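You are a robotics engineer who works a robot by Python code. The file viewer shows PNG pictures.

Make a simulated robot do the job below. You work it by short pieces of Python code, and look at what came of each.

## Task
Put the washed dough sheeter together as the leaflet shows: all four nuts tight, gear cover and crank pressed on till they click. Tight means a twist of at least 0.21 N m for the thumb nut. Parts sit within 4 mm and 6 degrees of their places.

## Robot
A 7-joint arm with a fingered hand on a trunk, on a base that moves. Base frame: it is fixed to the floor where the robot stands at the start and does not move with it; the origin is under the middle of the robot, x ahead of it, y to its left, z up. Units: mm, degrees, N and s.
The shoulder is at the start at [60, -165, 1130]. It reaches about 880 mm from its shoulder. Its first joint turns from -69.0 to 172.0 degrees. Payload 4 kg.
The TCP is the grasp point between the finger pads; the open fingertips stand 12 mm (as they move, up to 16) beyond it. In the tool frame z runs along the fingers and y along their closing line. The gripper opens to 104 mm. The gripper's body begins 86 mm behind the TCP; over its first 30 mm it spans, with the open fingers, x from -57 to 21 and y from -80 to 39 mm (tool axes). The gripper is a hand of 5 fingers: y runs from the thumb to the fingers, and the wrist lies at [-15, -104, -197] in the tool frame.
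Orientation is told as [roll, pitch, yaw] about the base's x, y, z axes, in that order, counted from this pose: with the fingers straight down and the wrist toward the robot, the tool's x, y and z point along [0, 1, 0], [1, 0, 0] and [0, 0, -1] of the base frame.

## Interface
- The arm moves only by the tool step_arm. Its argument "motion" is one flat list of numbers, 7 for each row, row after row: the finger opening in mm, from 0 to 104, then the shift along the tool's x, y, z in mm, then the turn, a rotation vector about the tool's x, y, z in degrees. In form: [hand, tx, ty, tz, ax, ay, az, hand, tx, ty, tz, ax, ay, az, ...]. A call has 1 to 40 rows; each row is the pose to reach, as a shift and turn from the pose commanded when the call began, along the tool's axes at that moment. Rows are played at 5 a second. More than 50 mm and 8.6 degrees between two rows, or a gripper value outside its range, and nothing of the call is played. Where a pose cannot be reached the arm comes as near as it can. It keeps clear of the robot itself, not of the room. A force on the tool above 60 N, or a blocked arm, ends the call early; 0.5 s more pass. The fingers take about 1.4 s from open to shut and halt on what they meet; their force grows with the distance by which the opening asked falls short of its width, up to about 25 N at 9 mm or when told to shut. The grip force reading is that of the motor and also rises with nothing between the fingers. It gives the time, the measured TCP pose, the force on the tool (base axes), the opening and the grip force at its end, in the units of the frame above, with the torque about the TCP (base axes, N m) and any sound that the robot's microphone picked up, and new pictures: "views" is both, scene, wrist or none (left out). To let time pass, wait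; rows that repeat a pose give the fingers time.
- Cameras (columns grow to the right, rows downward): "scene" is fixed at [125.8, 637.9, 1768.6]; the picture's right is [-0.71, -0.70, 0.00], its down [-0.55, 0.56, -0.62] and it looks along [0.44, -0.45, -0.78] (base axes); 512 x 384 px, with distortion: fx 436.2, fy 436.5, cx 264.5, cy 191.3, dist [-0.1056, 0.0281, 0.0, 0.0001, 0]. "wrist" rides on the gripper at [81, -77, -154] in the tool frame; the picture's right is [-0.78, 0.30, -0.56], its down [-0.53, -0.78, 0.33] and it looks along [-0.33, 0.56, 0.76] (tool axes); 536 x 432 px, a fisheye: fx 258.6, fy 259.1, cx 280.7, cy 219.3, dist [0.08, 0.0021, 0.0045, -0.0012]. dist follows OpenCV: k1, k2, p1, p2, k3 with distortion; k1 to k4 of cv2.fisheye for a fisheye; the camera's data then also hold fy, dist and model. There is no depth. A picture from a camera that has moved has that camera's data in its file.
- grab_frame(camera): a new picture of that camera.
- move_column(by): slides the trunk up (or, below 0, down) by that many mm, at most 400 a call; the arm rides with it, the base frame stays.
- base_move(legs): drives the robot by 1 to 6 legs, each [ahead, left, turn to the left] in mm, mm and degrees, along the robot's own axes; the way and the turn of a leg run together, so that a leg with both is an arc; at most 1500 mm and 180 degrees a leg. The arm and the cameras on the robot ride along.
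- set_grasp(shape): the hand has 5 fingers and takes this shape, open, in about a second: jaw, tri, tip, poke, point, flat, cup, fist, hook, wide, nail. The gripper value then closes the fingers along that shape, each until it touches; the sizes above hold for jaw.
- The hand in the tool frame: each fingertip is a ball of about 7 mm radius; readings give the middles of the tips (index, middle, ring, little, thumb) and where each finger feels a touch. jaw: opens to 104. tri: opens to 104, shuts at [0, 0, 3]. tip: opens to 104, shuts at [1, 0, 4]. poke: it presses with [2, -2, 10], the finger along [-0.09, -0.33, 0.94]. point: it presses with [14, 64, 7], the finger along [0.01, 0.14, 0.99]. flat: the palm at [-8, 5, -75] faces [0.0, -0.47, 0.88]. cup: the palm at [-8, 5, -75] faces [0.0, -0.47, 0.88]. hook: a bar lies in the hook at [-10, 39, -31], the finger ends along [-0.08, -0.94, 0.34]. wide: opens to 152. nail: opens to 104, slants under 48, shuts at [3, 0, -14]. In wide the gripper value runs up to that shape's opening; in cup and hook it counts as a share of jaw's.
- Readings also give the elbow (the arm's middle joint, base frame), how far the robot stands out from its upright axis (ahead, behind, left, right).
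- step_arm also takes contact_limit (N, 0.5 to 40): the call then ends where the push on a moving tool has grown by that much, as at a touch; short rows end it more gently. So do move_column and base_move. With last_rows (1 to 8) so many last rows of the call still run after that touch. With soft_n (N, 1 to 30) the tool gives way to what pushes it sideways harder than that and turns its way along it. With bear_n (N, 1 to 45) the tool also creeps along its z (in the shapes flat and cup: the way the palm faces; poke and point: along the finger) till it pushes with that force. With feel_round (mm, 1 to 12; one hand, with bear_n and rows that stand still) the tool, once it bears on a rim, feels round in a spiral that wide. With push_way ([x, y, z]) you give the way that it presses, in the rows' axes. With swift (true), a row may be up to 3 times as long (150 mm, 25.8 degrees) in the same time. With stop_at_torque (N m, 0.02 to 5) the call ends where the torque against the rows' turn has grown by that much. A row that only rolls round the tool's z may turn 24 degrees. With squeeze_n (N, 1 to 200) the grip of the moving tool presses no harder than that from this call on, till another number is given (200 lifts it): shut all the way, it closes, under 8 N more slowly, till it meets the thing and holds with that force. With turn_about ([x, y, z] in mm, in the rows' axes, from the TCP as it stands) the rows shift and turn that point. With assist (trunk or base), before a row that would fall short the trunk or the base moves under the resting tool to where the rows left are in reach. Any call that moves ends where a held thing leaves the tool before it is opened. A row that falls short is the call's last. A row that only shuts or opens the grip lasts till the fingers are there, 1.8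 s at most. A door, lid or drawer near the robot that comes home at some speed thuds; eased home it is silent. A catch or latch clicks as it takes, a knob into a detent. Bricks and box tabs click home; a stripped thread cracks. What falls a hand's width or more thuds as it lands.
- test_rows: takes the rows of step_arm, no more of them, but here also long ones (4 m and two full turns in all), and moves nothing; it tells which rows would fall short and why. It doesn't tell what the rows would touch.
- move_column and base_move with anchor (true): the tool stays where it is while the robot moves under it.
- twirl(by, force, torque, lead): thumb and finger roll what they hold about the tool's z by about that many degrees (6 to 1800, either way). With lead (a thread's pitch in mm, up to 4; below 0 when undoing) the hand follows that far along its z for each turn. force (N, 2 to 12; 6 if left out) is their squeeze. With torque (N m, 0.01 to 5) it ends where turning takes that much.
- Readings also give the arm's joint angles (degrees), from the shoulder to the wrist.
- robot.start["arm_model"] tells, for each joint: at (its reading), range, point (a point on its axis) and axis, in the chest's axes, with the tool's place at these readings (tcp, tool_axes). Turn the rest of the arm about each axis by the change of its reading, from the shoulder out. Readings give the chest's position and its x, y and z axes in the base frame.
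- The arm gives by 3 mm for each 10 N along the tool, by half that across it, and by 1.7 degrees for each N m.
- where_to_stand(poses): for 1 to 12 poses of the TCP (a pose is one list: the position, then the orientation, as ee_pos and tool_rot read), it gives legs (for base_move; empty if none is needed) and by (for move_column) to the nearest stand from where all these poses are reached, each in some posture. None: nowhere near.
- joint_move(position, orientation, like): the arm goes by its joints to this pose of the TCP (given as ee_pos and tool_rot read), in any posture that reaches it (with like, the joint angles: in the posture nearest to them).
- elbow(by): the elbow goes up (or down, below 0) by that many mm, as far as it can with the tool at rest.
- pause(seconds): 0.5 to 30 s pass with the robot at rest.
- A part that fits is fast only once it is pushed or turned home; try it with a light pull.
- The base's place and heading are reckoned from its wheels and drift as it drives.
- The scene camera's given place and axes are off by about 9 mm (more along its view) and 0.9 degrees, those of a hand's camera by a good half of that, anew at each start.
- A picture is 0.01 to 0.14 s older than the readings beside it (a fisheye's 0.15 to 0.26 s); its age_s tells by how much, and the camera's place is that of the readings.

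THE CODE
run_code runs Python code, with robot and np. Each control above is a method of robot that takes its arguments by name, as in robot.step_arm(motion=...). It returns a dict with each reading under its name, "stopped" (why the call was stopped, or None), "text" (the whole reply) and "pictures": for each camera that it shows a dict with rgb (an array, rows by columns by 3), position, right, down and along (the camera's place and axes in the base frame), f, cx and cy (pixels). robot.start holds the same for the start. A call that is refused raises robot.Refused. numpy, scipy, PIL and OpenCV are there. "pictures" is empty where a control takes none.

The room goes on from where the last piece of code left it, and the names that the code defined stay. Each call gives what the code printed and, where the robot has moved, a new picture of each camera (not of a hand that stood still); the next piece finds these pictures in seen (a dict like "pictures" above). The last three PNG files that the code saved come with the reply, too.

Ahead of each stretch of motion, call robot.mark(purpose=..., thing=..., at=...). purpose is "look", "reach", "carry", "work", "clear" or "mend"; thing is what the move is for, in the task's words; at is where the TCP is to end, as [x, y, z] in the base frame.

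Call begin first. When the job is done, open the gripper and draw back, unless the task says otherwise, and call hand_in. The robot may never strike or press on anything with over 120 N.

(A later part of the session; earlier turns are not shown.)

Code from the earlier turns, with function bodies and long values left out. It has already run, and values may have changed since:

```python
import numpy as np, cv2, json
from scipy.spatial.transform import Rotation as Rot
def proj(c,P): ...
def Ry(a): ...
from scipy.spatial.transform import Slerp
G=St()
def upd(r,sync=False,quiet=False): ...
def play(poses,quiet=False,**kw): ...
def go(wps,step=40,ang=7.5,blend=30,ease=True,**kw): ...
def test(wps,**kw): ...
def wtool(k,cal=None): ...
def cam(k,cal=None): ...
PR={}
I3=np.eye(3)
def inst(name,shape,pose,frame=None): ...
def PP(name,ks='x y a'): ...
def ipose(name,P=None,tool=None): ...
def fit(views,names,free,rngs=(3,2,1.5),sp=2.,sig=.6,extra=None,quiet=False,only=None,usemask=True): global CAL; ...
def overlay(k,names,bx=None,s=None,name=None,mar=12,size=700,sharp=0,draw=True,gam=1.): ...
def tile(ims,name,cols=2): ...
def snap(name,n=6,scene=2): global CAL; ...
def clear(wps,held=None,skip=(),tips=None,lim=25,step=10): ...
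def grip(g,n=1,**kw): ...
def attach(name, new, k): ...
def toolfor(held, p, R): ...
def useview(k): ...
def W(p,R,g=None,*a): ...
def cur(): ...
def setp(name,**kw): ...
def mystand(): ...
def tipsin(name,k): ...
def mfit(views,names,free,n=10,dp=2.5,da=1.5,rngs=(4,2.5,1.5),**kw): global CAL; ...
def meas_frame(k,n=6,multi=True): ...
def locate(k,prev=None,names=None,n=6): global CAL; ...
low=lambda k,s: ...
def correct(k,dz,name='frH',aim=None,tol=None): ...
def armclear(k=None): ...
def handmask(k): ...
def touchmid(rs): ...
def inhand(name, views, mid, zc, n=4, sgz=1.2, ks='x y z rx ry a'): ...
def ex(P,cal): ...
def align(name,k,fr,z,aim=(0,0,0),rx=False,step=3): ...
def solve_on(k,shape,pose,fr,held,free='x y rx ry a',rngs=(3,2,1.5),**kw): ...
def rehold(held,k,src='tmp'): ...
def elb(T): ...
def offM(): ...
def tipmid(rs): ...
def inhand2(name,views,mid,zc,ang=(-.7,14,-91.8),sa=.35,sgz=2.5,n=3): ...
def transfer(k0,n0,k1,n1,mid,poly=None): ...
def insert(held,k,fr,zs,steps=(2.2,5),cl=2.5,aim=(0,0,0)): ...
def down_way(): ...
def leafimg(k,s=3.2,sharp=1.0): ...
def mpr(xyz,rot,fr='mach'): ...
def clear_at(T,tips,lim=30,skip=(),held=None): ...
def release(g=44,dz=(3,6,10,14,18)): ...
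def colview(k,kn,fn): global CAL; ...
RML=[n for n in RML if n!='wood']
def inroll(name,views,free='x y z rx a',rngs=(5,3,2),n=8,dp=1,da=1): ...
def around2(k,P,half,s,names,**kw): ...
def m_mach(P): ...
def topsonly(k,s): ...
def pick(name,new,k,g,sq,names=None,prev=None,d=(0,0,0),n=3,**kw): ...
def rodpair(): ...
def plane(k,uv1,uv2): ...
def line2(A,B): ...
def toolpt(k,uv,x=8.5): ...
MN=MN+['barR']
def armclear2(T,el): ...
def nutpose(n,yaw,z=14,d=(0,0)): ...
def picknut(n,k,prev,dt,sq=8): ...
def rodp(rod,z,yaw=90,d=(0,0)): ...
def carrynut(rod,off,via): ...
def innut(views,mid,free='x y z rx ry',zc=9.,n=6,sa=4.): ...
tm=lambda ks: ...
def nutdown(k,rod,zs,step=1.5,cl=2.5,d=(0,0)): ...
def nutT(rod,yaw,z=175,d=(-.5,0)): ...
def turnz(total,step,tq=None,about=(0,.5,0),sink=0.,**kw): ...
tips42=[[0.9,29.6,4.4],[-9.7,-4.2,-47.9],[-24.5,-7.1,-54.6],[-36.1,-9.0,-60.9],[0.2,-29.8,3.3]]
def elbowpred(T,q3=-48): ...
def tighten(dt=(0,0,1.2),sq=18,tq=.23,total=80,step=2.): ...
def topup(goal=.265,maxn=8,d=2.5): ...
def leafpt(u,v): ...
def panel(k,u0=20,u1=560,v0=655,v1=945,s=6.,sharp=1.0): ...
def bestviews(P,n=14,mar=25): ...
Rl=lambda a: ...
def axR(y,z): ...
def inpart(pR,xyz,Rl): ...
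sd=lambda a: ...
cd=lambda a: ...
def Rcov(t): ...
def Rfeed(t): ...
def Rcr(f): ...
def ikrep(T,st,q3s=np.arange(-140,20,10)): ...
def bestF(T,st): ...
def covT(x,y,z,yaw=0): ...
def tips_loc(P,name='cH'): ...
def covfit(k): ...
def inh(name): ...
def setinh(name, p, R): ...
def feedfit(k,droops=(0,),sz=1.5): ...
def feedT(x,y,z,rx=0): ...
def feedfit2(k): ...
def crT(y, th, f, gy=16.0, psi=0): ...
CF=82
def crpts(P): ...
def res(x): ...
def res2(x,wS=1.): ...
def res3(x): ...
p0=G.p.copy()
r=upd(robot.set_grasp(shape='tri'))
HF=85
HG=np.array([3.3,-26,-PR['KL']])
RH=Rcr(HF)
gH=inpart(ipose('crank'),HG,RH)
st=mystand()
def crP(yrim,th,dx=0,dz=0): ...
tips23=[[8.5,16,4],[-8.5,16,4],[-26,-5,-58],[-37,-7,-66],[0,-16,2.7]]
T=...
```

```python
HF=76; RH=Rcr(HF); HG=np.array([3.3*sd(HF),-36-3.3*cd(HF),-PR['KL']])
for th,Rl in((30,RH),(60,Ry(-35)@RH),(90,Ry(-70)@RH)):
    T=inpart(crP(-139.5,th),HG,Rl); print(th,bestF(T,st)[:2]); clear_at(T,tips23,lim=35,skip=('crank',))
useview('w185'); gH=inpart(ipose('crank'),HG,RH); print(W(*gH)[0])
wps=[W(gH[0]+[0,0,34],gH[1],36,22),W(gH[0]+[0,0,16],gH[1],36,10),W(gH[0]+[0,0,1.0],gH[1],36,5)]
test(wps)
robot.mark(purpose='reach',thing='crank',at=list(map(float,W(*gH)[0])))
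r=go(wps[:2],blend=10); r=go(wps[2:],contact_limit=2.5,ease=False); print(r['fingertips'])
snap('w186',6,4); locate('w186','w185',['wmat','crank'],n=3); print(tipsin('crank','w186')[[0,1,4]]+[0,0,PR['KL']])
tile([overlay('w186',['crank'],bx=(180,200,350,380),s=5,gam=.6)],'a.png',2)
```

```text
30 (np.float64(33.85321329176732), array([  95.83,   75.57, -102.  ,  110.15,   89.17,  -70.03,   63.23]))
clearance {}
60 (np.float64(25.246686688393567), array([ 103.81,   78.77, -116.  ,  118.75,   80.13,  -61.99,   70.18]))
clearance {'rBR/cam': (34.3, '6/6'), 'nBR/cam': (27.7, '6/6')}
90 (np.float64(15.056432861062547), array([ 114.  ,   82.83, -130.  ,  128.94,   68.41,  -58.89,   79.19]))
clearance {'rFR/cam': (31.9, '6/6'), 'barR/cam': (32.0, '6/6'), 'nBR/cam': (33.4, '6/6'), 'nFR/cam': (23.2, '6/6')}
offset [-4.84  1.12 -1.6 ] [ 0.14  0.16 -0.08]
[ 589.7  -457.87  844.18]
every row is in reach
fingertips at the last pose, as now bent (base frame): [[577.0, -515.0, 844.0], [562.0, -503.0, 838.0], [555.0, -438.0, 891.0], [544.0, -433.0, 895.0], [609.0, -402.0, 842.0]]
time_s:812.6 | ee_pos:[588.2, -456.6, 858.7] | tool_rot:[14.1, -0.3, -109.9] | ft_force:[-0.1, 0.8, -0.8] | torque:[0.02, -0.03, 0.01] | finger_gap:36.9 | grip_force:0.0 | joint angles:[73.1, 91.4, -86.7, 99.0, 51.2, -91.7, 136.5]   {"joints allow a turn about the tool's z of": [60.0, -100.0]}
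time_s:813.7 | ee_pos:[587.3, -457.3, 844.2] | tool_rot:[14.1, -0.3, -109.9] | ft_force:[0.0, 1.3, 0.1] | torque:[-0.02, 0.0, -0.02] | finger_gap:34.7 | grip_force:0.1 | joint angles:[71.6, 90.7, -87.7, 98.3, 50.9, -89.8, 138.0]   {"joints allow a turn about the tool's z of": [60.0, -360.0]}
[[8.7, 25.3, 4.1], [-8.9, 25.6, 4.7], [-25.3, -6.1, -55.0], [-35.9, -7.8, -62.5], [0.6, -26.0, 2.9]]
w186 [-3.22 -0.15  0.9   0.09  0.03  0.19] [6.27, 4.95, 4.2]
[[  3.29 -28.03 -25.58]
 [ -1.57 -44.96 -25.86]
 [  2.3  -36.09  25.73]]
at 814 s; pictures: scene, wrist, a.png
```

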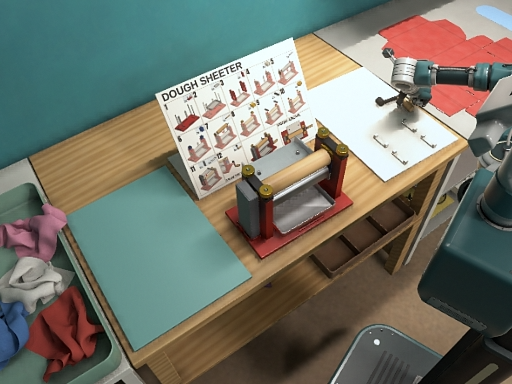

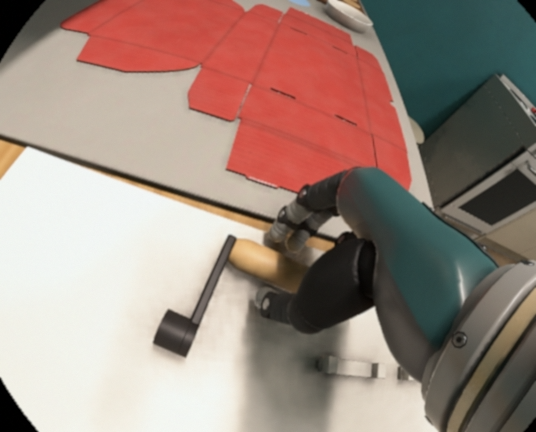

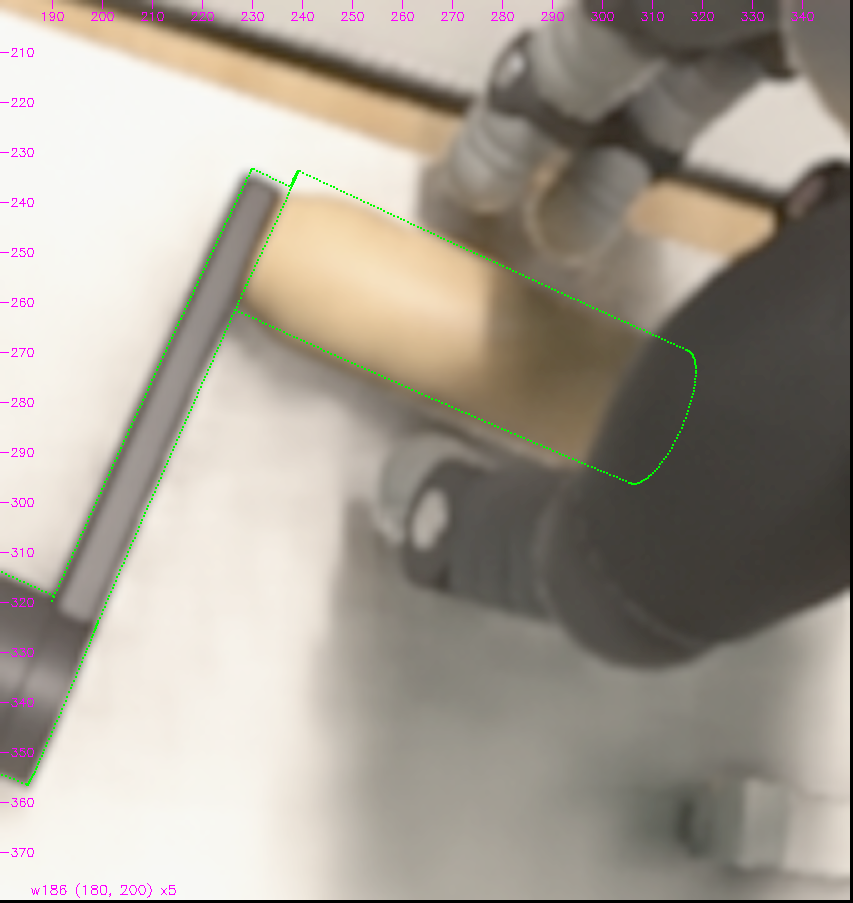

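```python
q=(G.p-[0,0,2.3],G.R.copy(),9)
r=play([(q[0],q[1],G.grip),(q[0],q[1],G.grip),q,q,q,q],squeeze_n=7); print(r['fingertips'],r.get('touch'))
if r['grip_force']<5.5: r=grip(9,3)
r=grip(9,4,squeeze_n=18); print(r['fingertips'],r.get('touch'))
snap('w187',6,4); locate('w187','w186',['wmat'],n=2)
inst('crankh','crank',[PR['crank.'+a] for a in 'x y z rx ry a'.split()],'crF2'); G.views['w187']['inst']=[x if x!='crank' else 'crankh' for x in G.scene]
fit(['w187'],['crankh'],PP('crankh','y z rx'),rngs=(4,2.5,1.5),sp=1.); print(tipsin('crankh','w187')[[0,1,4]]+[0,0,PR['KL']])
tile([overlay('w187',['crankh'],bx=(140,200,350,380),s=5,gam=.6)],'a.png',2)
```

```text
time_s:815.7 | ee_pos:[588.3, -457.6, 842.3] | tool_rot:[14.1, -0.4, -110.0] | ft_force:[1.0, 0.2, 1.7] | torque:[-0.05, 0.05, 0.0] | finger_gap:19.3 | grip_force:6.9 | joint angles:[71.4, 90.7, -87.8, 98.1, 50.8, -89.5, 138.1]   {'mean force': [0.11, -0.23, 1.87], 'touch': [[8.0, 10.8, 5.6], [-9.4, 12.0, 5.6], None, None, [0.0, -13.4, 2.0]], "joints allow a turn about the tool's z of": [60.0, -360.0]}
[[9.2, 16.5, 4.3], [-8.4, 15.8, 3.8], [-25.4, -7.0, -63.6], [-36.6, -6.4, -68.2], [0.0, -18.1, 3.1]] [[8.0, 10.8, 5.6], [-9.4, 12.0, 5.6], None, None, [0.0, -13.4, 2.0]]
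time_s:816.6 | ee_pos:[587.9, -458.0, 842.2] | tool_rot:[14.1, -0.4, -110.0] | ft_force:[-0.7, -0.2, 0.6] | torque:[-0.03, -0.02, -0.01] | finger_gap:16.7 | grip_force:17.7 | joint angles:[71.4, 90.7, -87.8, 98.2, 50.8, -89.5, 138.1]   {'mean force': [0.05, -0.2, 0.91], 'touch': [[9.0, 10.7, 5.5], [-7.3, 11.5, 3.1], None, None, [-0.4, -13.3, 2.2]], "joints allow a turn about the tool's z of": [60.0, -360.0]}
[[8.9, 14.9, 3.6], [-7.3, 16.5, 4.3], [-25.0, -3.8, -66.4], [-37.3, -6.8, -71.0], [0.3, -17.2, 3.1]] [[9.0, 10.7, 5.5], [-7.3, 11.5, 3.1], None, None, [-0.4, -13.3, 2.2]]
w187 [-2.08  0.13 -1.4   0.04  0.18  0.16] [6.89, 6.89]
crankh.y=2.87(0.08) crankh.z=2.26(0.10) crankh.rx=-4.19(0.11)
{'w187': (516, 0.39)}
[[  0.08 -29.38 -14.68]
 [ -4.51 -45.   -15.46]
 [ -1.71 -36.09  17.83]]
at 817 s; pictures: scene, wrist, a.png
```

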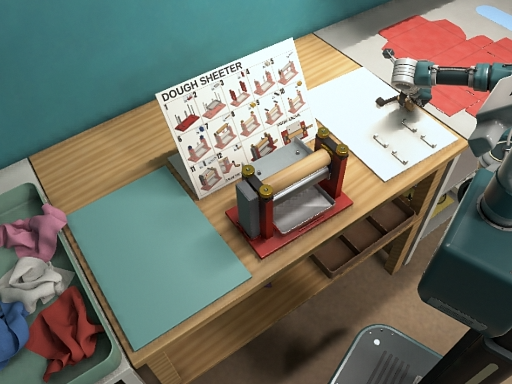

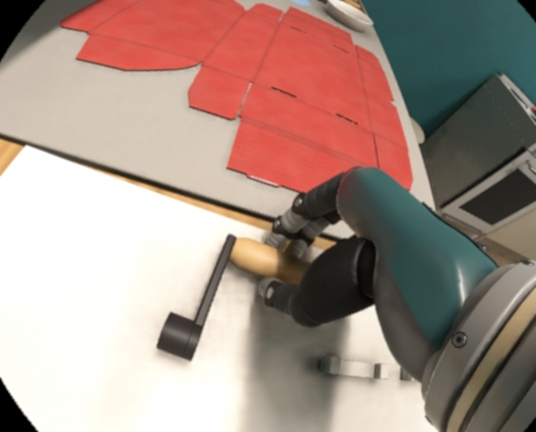

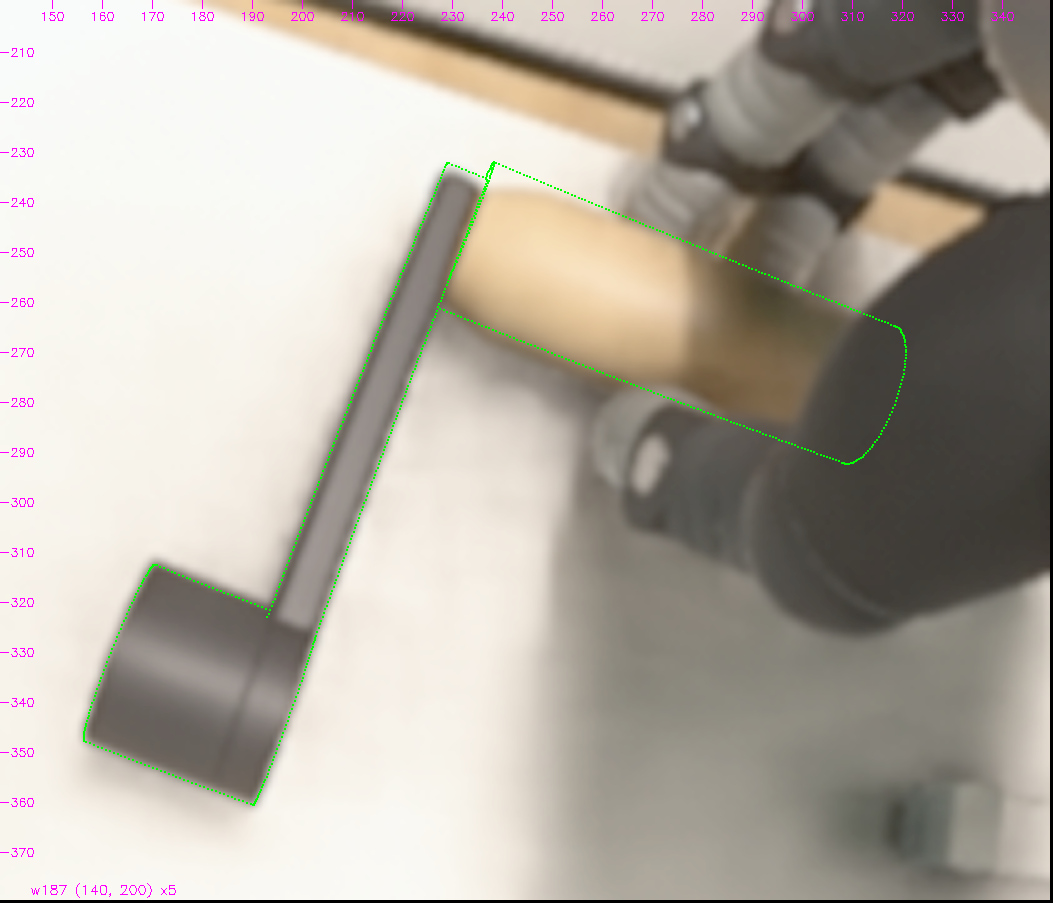

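```python
attach('crankh','kH','w187'); G.scene=[x for x in G.scene if x!='crank']; kref={a:PR[a] for a in PP('kH','x y z rx ry a')}; print(np.round(list(kref.values()),2))
robot.mark(purpose='carry',thing='crank',at=list(map(float,W(*toolfor('kH',*crP(-139.5,30)))[0])))
r=play([(G.p+[0,0,z],G.R,9) for z in(3,7,14,22,30,30,30)]); print(r['fingertips'],r.get('touch'))
snap('w188',6,6); locate('w188','w187',['wmat'],n=2)
tile([overlay('S:w188',['kH'],bx=(368,80,424,116),s=13,gam=.6),overlay('w188',['kH'],bx=(140,200,350,380),s=4,gam=.6)],'a.png',2)
```

```text
[-71.65  32.99  -9.13 -85.46 -76.    88.53]
time_s:818.1 | ee_pos:[588.1, -457.3, 872.4] | tool_rot:[14.1, -0.3, -110.0] | ft_force:[0.2, 0.1, -1.1] | torque:[-0.02, 0.03, 0.02] | finger_gap:17.0 | grip_force:17.8 | joint angles:[73.3, 91.9, -84.7, 99.4, 51.6, -93.4, 135.1]   {'mean force': [0.16, 0.25, -0.64], 'touch': [[9.1, 11.0, 4.3], [-8.0, 11.0, 3.4], None, None, [-0.5, -12.5, 2.4]], "joints allow a turn about the tool's z of": [60.0, -100.0]}
[[8.9, 14.9, 3.6], [-7.3, 16.5, 4.3], [-25.0, -3.8, -66.4], [-37.3, -6.8, -71.0], [0.3, -17.2, 3.1]] [[9.1, 11.0, 4.3], [-8.0, 11.0, 3.4], None, None, [-0.5, -12.5, 2.4]]
w188 [-3.08  0.17 -0.25  0.08  0.22  0.19] [7.03, 7.03]
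at 818 s; pictures: scene, wrist, a.png
```

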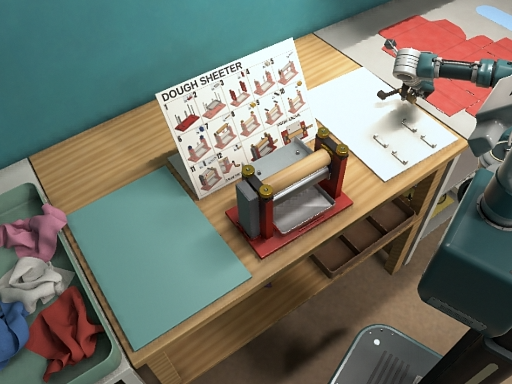

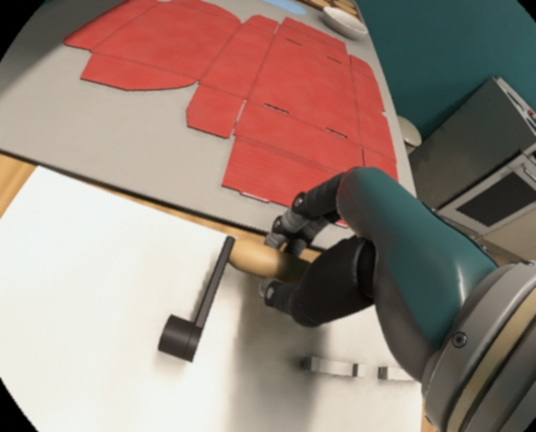

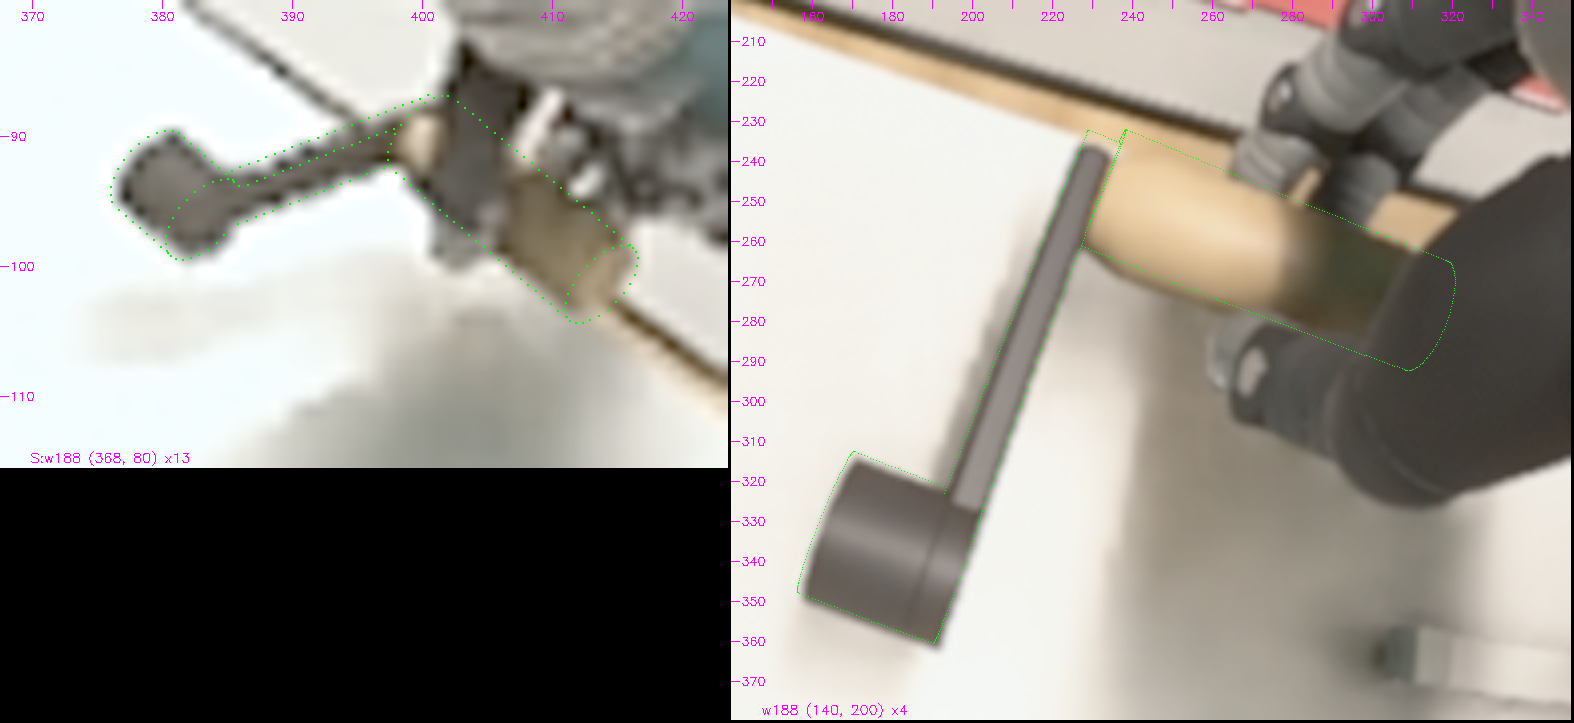

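```python
fit(['w186','w187'],['crank','crankh'],['Khr','Khl','Kat','Ke','KL']+PP('crank','y z rx')+PP('crankh','y z rx'),rngs=(2,1.5),sp=1.)
PINK=np.array([0,-1.,3.5])
p,R=ipose('crankh'); tp,tR=wtool('w187'); setinh('kH',tR.T@(p-tp),tR.T@R); kref={a:PR[a] for a in PP('kH','x y z rx ry a')}
pk,Rk=inh('kH'); pinK=(PINK-pk)@Rk; print(pinK)
def crfit(k,scene=True,sroll=2.):
    ks_=PP('kH','x y z rx ry a')
    def ex(P,cal):
        p,R=ipose('kH',P,(np.zeros(3),I3)); t=(PINK-p)@R-pinK; w=np.degrees(Rot.from_matrix(Rk.T@R).as_rotvec())
        return [t[0]/.8,t[1]/1.,t[2]/.8,w[0]/2,w[1]/sroll,w[2]/2]
    fit([k]+(['S:'+k] if scene else []),['kH'],ks_,rngs=(3,2,1.5),extra=ex,sp=1.)
    p,R=inh('kH'); print('in grip',((PINK-p)@R-pinK).round(1),np.degrees(Rot.from_matrix(Rk.T@R).as_rotvec()).round(1))
    p,R=ipose('kH',PR,wtool(k)); o,Q=ipose('stub'); print('rim rel. stub',((p+R@[0,PR['Khl'],0]-o)@Q).round(2),'axis',(R[:,1]@Q).round(3),'theta',round(float(np.degrees(np.arctan2((R[:,2]@Q)[2],-(R[:,2]@Q)[0]))),1))
crfit('w188')
for yr in(-160,-175,-195):
    p,R=crP(yr,30); print(yr,proj(cam('S'),np.array([p+R@[0,21,0],p])))
G.off=(np.array([-1,1.5,0]),np.eye(3))
def crTool(yr,th,dx=0,dz=0): return toolfor('kH',*crP(yr,th,dx,dz))
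Tend=crTool(-172,30); Sl_=Slerp([0,1],Rot.from_matrix([cur()[1],Tend[1]]))
wps=[W([600,-430,915],Sl_(.1).as_matrix()),W([600,-290,935],Sl_(.6).as_matrix()),W(*crTool(-215,30,0,8)),W(*Tend,None,16)]
clear(wps,held='kH',tips=tips23,lim=35); test(wps,step=30)
```

```text
Khr=11.84(0.07) Khl=21.83(0.10) Kat=6.76(0.07) Ke=5.98(0.32) KL=69.90(0.15) crank.y=3.31(0.07) crank.z=1.96(0.09) crank.rx=-6.59(0.11) crankh.y=2.69(0.07) crankh.z=2.03(0.09) crankh.rx=-4.23(0.10)
{'w186': (549, 0.1), 'w187': (520, 0.12)}
[ -2.07 -36.96 -68.53]
kH.x=-72.07(0.10) kH.y=31.75(0.18) kH.z=-10.05(0.67) kH.rx=-84.64(2.40) kH.ry=-74.16(0.66) kH.a=88.35(2.46)
{'w188': (497, 0.12), 'S:w188': (145, 0.38)}
in grip [ 0.3  0.  -0.3] [0.7 0.2 1.8]
rim rel. stub [ 179.96 -342.22  -46.03] axis [ 1.   -0.09 -0.03] theta 176.5
-160 [[343.24 157.57]
 [349.23 154.28]]
-175 [[347.53 155.22]
 [353.45 151.96]]
-195 [[353.17 152.11]
 [359.01 148.9 ]]
clearance {'steelM/held': (23.6, '38/38')}
every row is in reach
fingertips at the last pose, as now bent (base frame): [[608.0, -138.0, 871.0], [602.0, -154.0, 867.0], [607.0, -189.0, 932.0], [603.0, -201.0, 935.0], [577.0, -140.0, 886.0]]
at 818 s; pictures: scene, wrist
```

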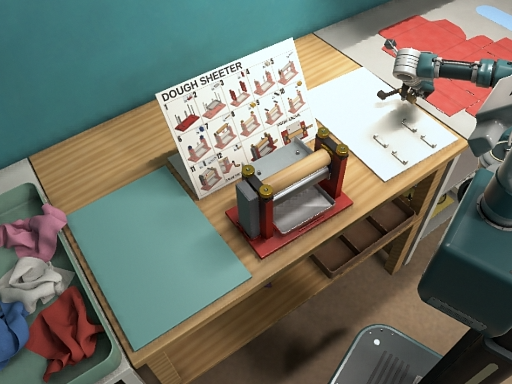

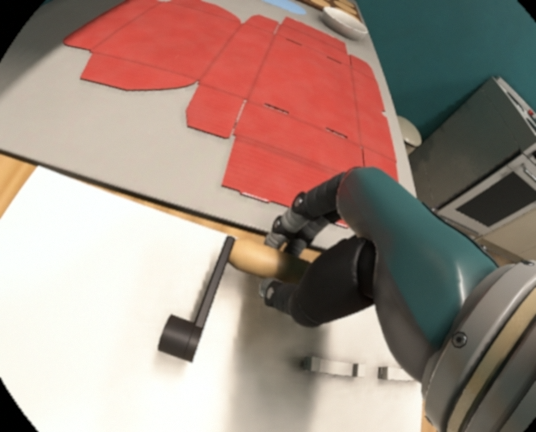

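```python
Tend=crTool(-196,30); Sl_=Slerp([0,1],Rot.from_matrix([cur()[1],Tend[1]]))
wps=[W([600,-430,915],Sl_(.1).as_matrix()),W([600,-300,930],Sl_(.62).as_matrix()),W(*crTool(-228,30,0,10)),W(*Tend,None,16)]
r=go(wps,step=30,blend=40); print(r['elbow'],armclear(),r.get('touch'))
r=upd(robot.pause(seconds=.5),quiet=True)
snap('w189',6,6); G.views['w189']['inst']=G.views['w189']['inst']+['stub']; locate('w189',None,[n for n in MN if n!='steelM']+['stub'],n=6); crfit('w189')
tile([overlay('S:w189',['kH','frR','nFR','barR'],bx=(325,115,385,175),s=11,gam=.7),overlay('w189',['kH','stub','frR','barR','nBR','nFR','mach'],bx=(60,180,350,432),s=4,gam=.7)],'a.png',2)
```

```text
time_s:822.0 | ee_pos:[588.5, -166.7, 880.0] | tool_rot:[13.6, 29.2, -15.6] | ft_force:[-0.7, -0.2, -0.7] | torque:[0.01, 0.02, 0.02] | finger_gap:16.8 | grip_force:17.9 | joint angles:[75.2, 84.0, -79.9, 110.7, 86.7, -72.5, 59.7]   {'touch': [[8.5, 10.8, 4.5], [-8.0, 10.4, 2.0], None, None, [0.3, -11.7, 1.9]], "joints allow a turn about the tool's z of": [140.0, -150.0]}
[299.8, -399.6, 1120.4] {} [[8.5, 10.8, 4.5], [-8.0, 10.4, 2.0], None, None, [0.3, -11.7, 1.9]]
w189 [-2.89 -0.48 -0.91  0.2   0.22  0.11] [5.79, 5.78, 5.72, 5.51, 3.95, 3.88]
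kH.x=-70.59(0.09) kH.y=34.54(0.16) kH.z=-8.86(0.59) kH.rx=-79.57(1.76) kH.ry=-72.47(0.58) kH.a=81.19(1.79)
{'w189': (527, 0.17), 'S:w189': (136, 0.3)}
in grip [ 0.1 -0.   0. ] [-1.2  2.4  3.2]
rim rel. stub [  1.74 -58.98  -2.89] axis [ 0.02  1.   -0.04] theta 32.2
at 822 s; pictures: scene, wrist, a.png
```

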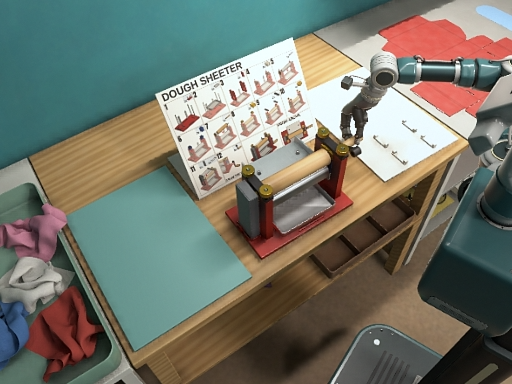

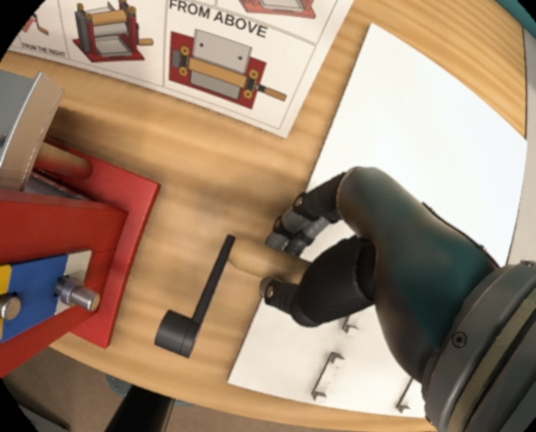

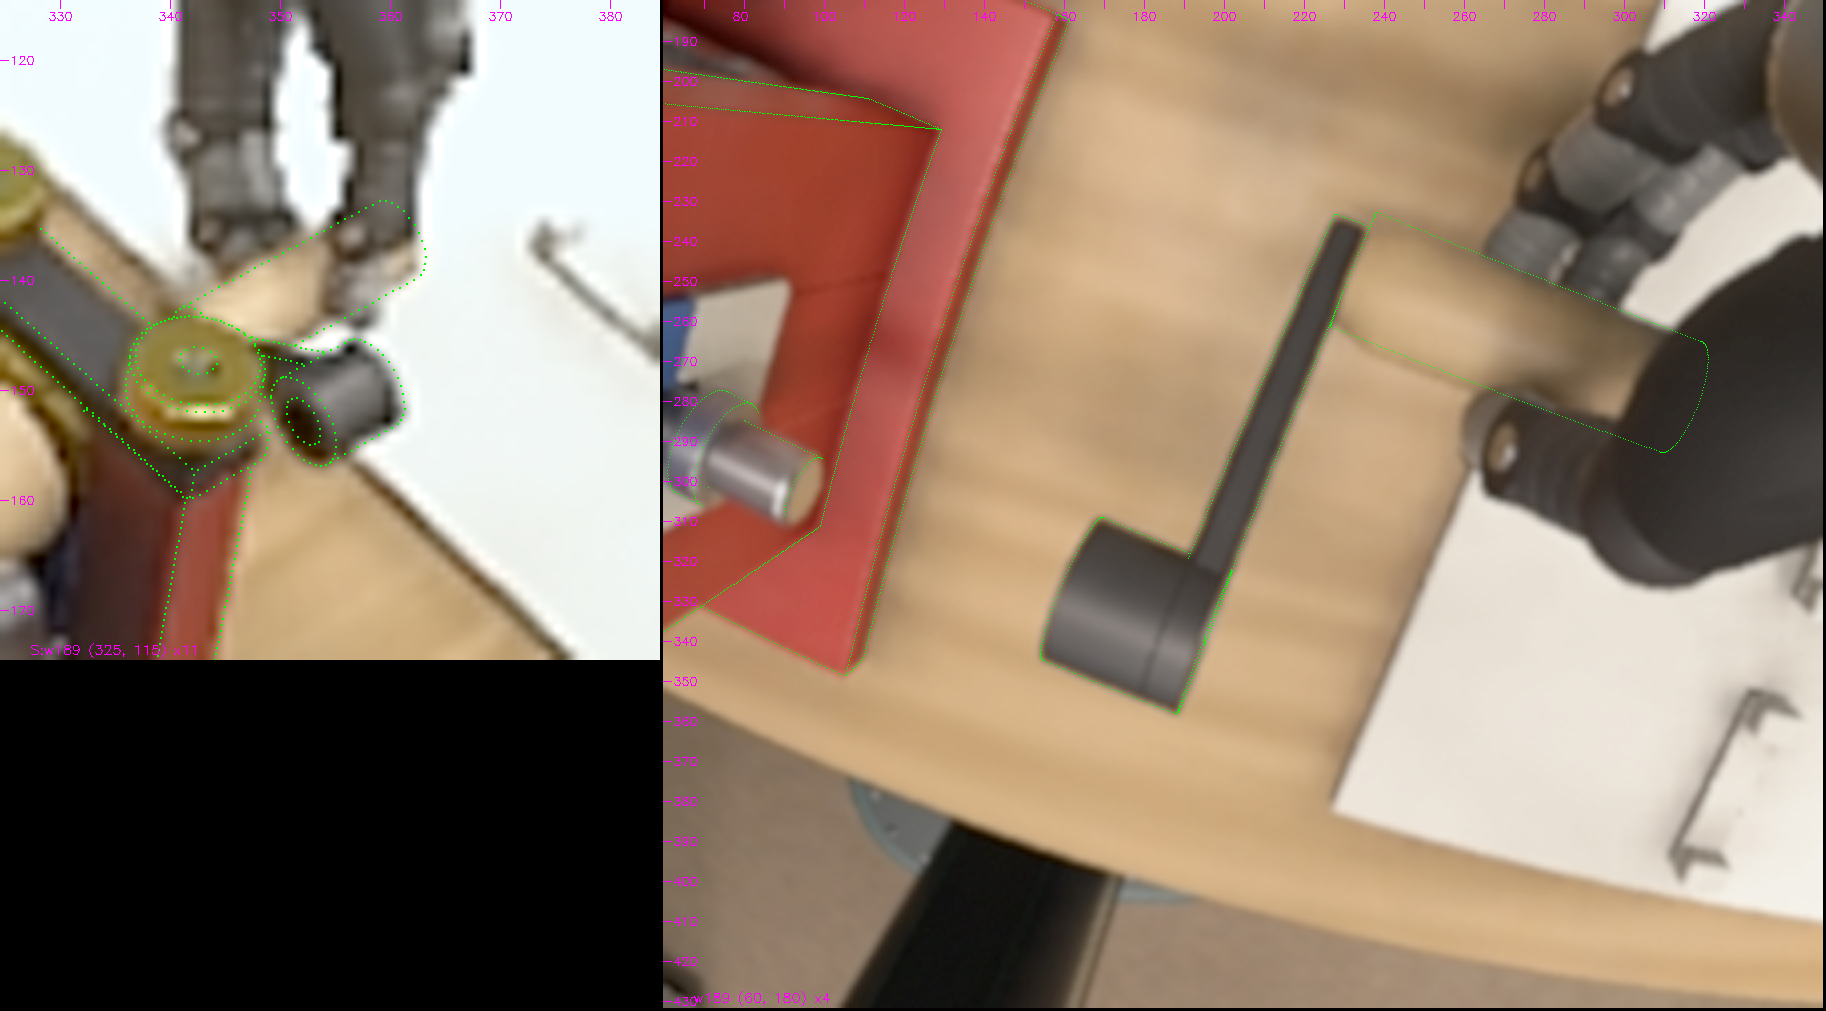

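```python
pk,Rk=inh('kH'); pinK=(PINK-pk)@Rk
useview('w189'); MS=[n for n in MN if n!='steelM']+['stub']
r=go([W(*crTool(-166,30),None,12),W(*crTool(-154,30),None,4)],blend=3)
r=upd(robot.pause(seconds=.5),quiet=True)
snap('w190',6,4); G.views['w190']['inst']=[n for n in G.views['w190']['inst'] if n!='steelM']+['stub']; locate('w190','w189',MS,n=3); crfit('w190',False,.6)
tile([overlay('w190',['kH','stub','frR','barR','nBR','nFR','mach'],bx=(90,250,230,390),s=7,gam=.7)],'a.png',2)
```

```text
offset [-2.14  1.38 -2.94] [ 0.03 -0.05 -0.18]
time_s:824.3 | ee_pos:[596.9, -124.7, 882.6] | tool_rot:[16.3, 27.4, -13.2] | ft_force:[-0.6, 0.2, -0.3] | torque:[-0.04, -0.01, -0.04] | finger_gap:16.8 | grip_force:17.4 | joint angles:[74.8, 80.3, -78.9, 113.0, 84.4, -70.8, 64.6]   {'touch': [[8.1, 11.6, 5.4], [-8.0, 10.7, 2.2], None, None, [-0.3, -12.0, 2.3]], "joints allow a turn about the tool's z of": [150.0, -160.0]}
w190 [-2.5  -0.66 -1.74  0.28  0.11  0.22] [5.22, 4.72, 4.18]
kH.x=-70.60(0.10) kH.y=34.41(0.16) kH.z=-9.33(0.65) kH.rx=-79.67(1.54) kH.ry=-71.73(0.57) kH.a=81.22(1.53)
{'w190': (653, 0.21)}
in grip [ 0.2  0.1 -0. ] [-0.1  0.1  0.7]
rim rel. stub [ -0.64 -19.65  -0.54] axis [-0.01  1.   -0.01] theta 30.3
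at 825 s; pictures: scene, wrist, a.png
```

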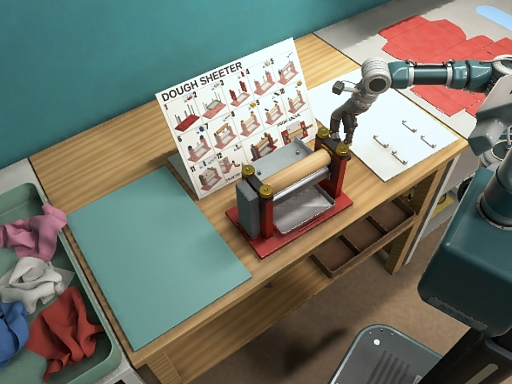

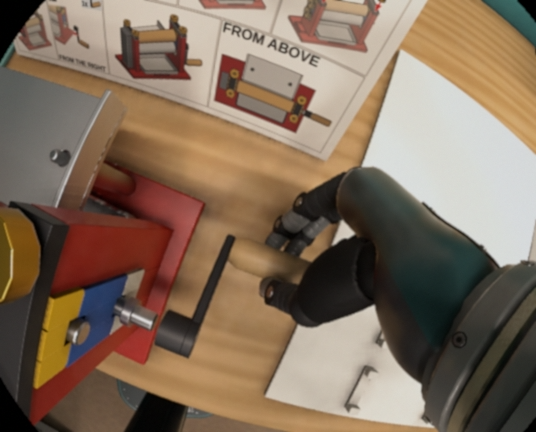

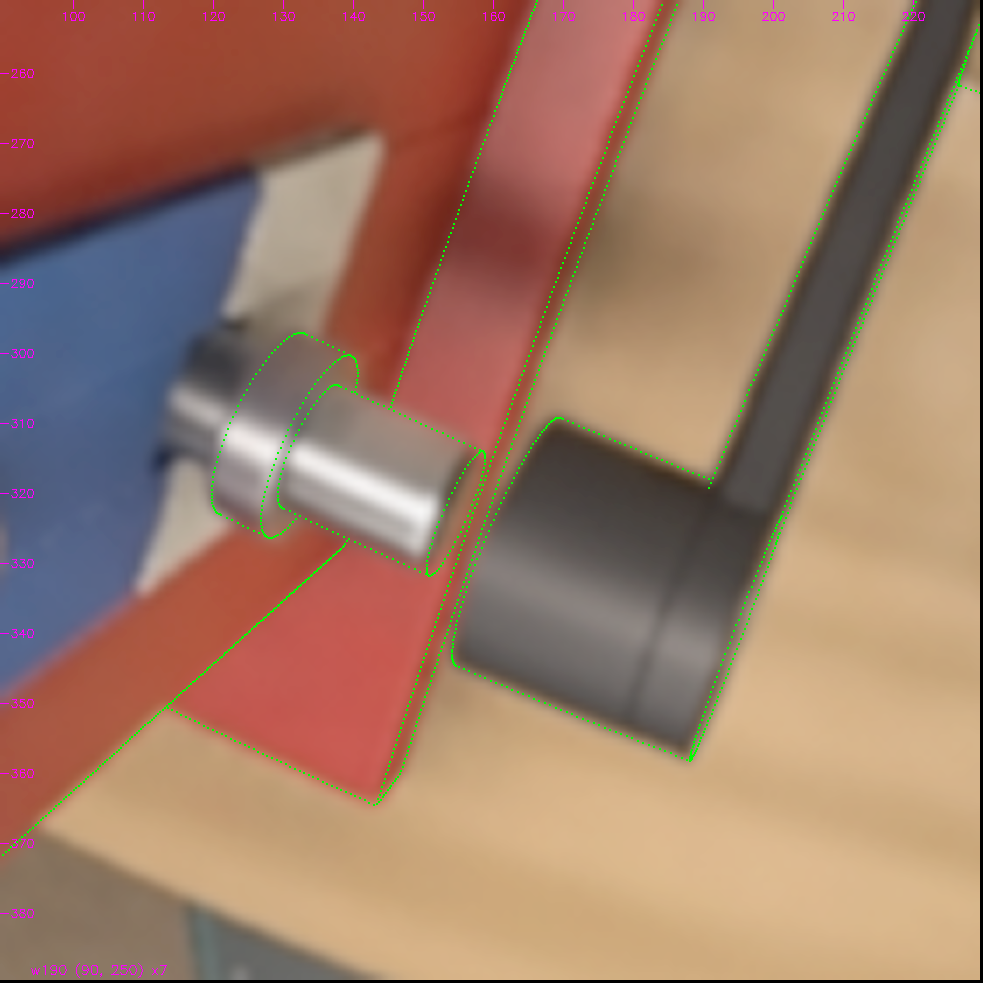

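```python
import inspect
useview('w190')
T=crTool(-154.6,30); q=W(*T); print(q[0]-G.p, np.degrees(Rot.from_matrix(q[1]@G.R.T).as_rotvec()))
from PIL import Image
Image.fromarray(np.clip(G.views['w190']['rgb'],0,255).astype('uint8')).resize((1072,864),Image.BICUBIC).save('a.png')
```

```text
offset [-2.29  1.25 -3.33] [0.37 0.09 0.09]
[ 0.14 -0.44  0.52] [ 0.29 -0.39 -0.58]
at 825 s; pictures: a.png
```

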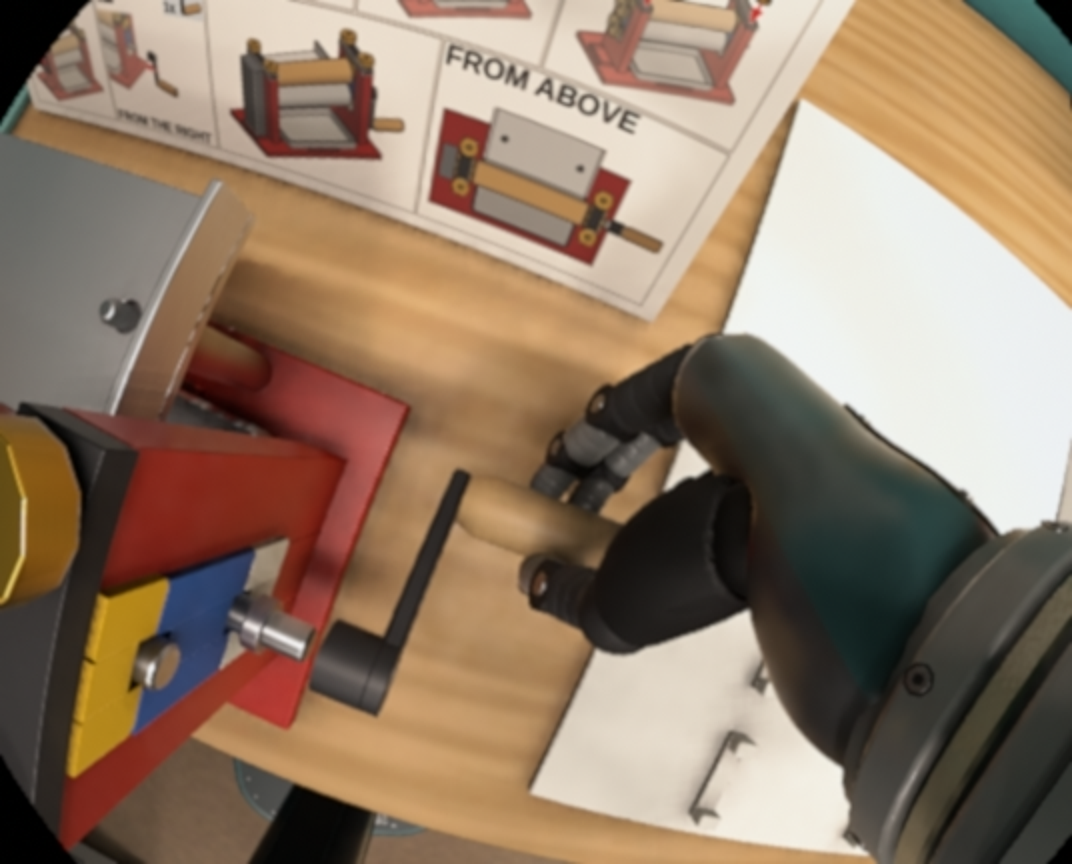

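```python
T=crTool(-139.5,30)
robot.mark(purpose='carry',thing='crank',at=[float(v) for v in W(*T)[0]])
r=go([W(*crTool(-152,30)),W(*T)],step=1.5,ease=False,blend=0,contact_limit=2.5)
r=upd(robot.pause(seconds=0.5))
snap('w191'); G.views['w191']['inst']=[n for n in G.views['w191']['inst'] if n!='steelM']+['stub']
Image.fromarray(np.clip(G.views['w191']['rgb'],0,255).astype('uint8')).resize((1072,864),Image.BICUBIC).save('a.png')
```

```text
time_s:827.1 | ee_pos:[599.9, -116.2, 883.1] | tool_rot:[16.3, 26.8, -13.5] | ft_force:[0.6, 0.3, -1.2] | torque:[0.0, 0.0, 0.02] | finger_gap:16.5 | grip_force:18.5 | joint angles:[74.7, 79.3, -78.7, 113.5, 83.2, -70.7, 66.7] | STOP: stopped in row 9: the force on the tool changed by as much as was asked; the commanded pose now lies on the row's line, as far along as the tool got {'touch': [[8.7, 10.8, 5.3], [-8.7, 11.8, 2.8], None, None, [-1.4, -12.2, 1.9]], "joints allow a turn about the tool's z of": [140.0, -200.0], 'stopped in row 9': "the force on the tool changed by as much as was asked; the commanded pose now lies on the row's line, as far along as the tool got"}
time_s:827.6 | ee_pos:[599.6, -116.0, 883.1] | tool_rot:[16.3, 26.8, -13.5] | ft_force:[0.8, -0.5, -1.7] | torque:[0.02, -0.03, 0.02] | finger_gap:16.7 | grip_force:18.2 | joint angles:[74.7, 79.3, -78.7, 113.6, 83.2, -70.7, 66.8]   {'mean force': [0.42, -0.42, -0.84], 'touch': [[8.0, 11.7, 5.1], [-7.6, 12.0, 2.7], None, None, [-1.1, -11.8, 2.2]]}
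at 828 s; pictures: scene, wrist, a.png
```

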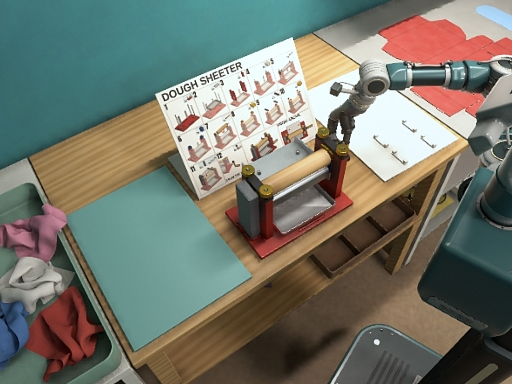

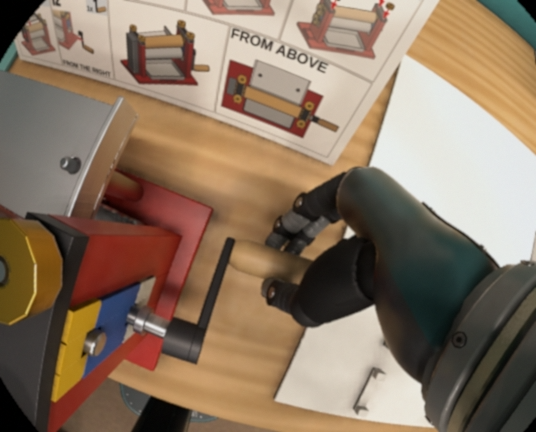

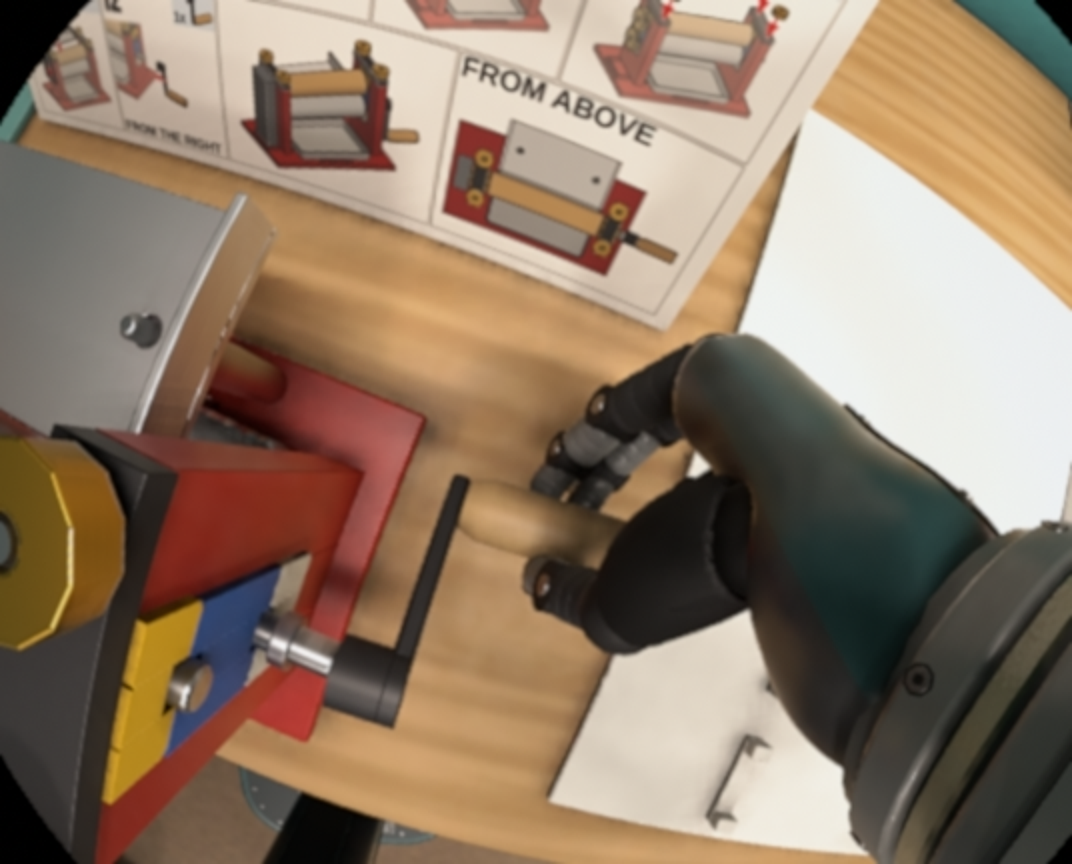

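```python
locate('w191','w190',MS,2) if False else None
```

```text
at 828 s; pictures: none, as the robot has not moved
```

```python
locate('w191','w190',MS,3)
crfit('w191',True,3.)
o,Q=ipose('stub')
ims=[around2('w191',o+Q@[0,-15,0],45,8,['kH','stub']),around2('w191',o+Q@[0,-15,0],45,8,['kH','stub'],draw=False,gam=.7),around2('w190',o+Q@[0,-15,0],45,8,['kH','stub'],draw=False,gam=.7), around2('S:w191',o+Q@[0,-15,0],30,12,['kH','stub'],draw=False,gam=.7)]
tile(ims,'a.png',2)
```

```text
w191 [-2.04 -0.65 -1.67  0.35 -0.02  0.12] [5.1, 4.53, 3.48]
kH.x=-70.72(0.22) kH.y=33.25(0.47) kH.z=-9.56(1.50) kH.rx=-77.73(2.96) kH.ry=-66.30(0.77) kH.a=78.97(3.05)
{'w191': (384, 0.56), 'S:w191': (27, 0.4)}
in grip [-0.2  1.5 -0.3] [-0.2  2.   5.9]
rim rel. stub [ -1.14 -11.02  -3.44] axis [-0.04  1.   -0.08] theta 31.5
at 828 s; pictures: a.png
```

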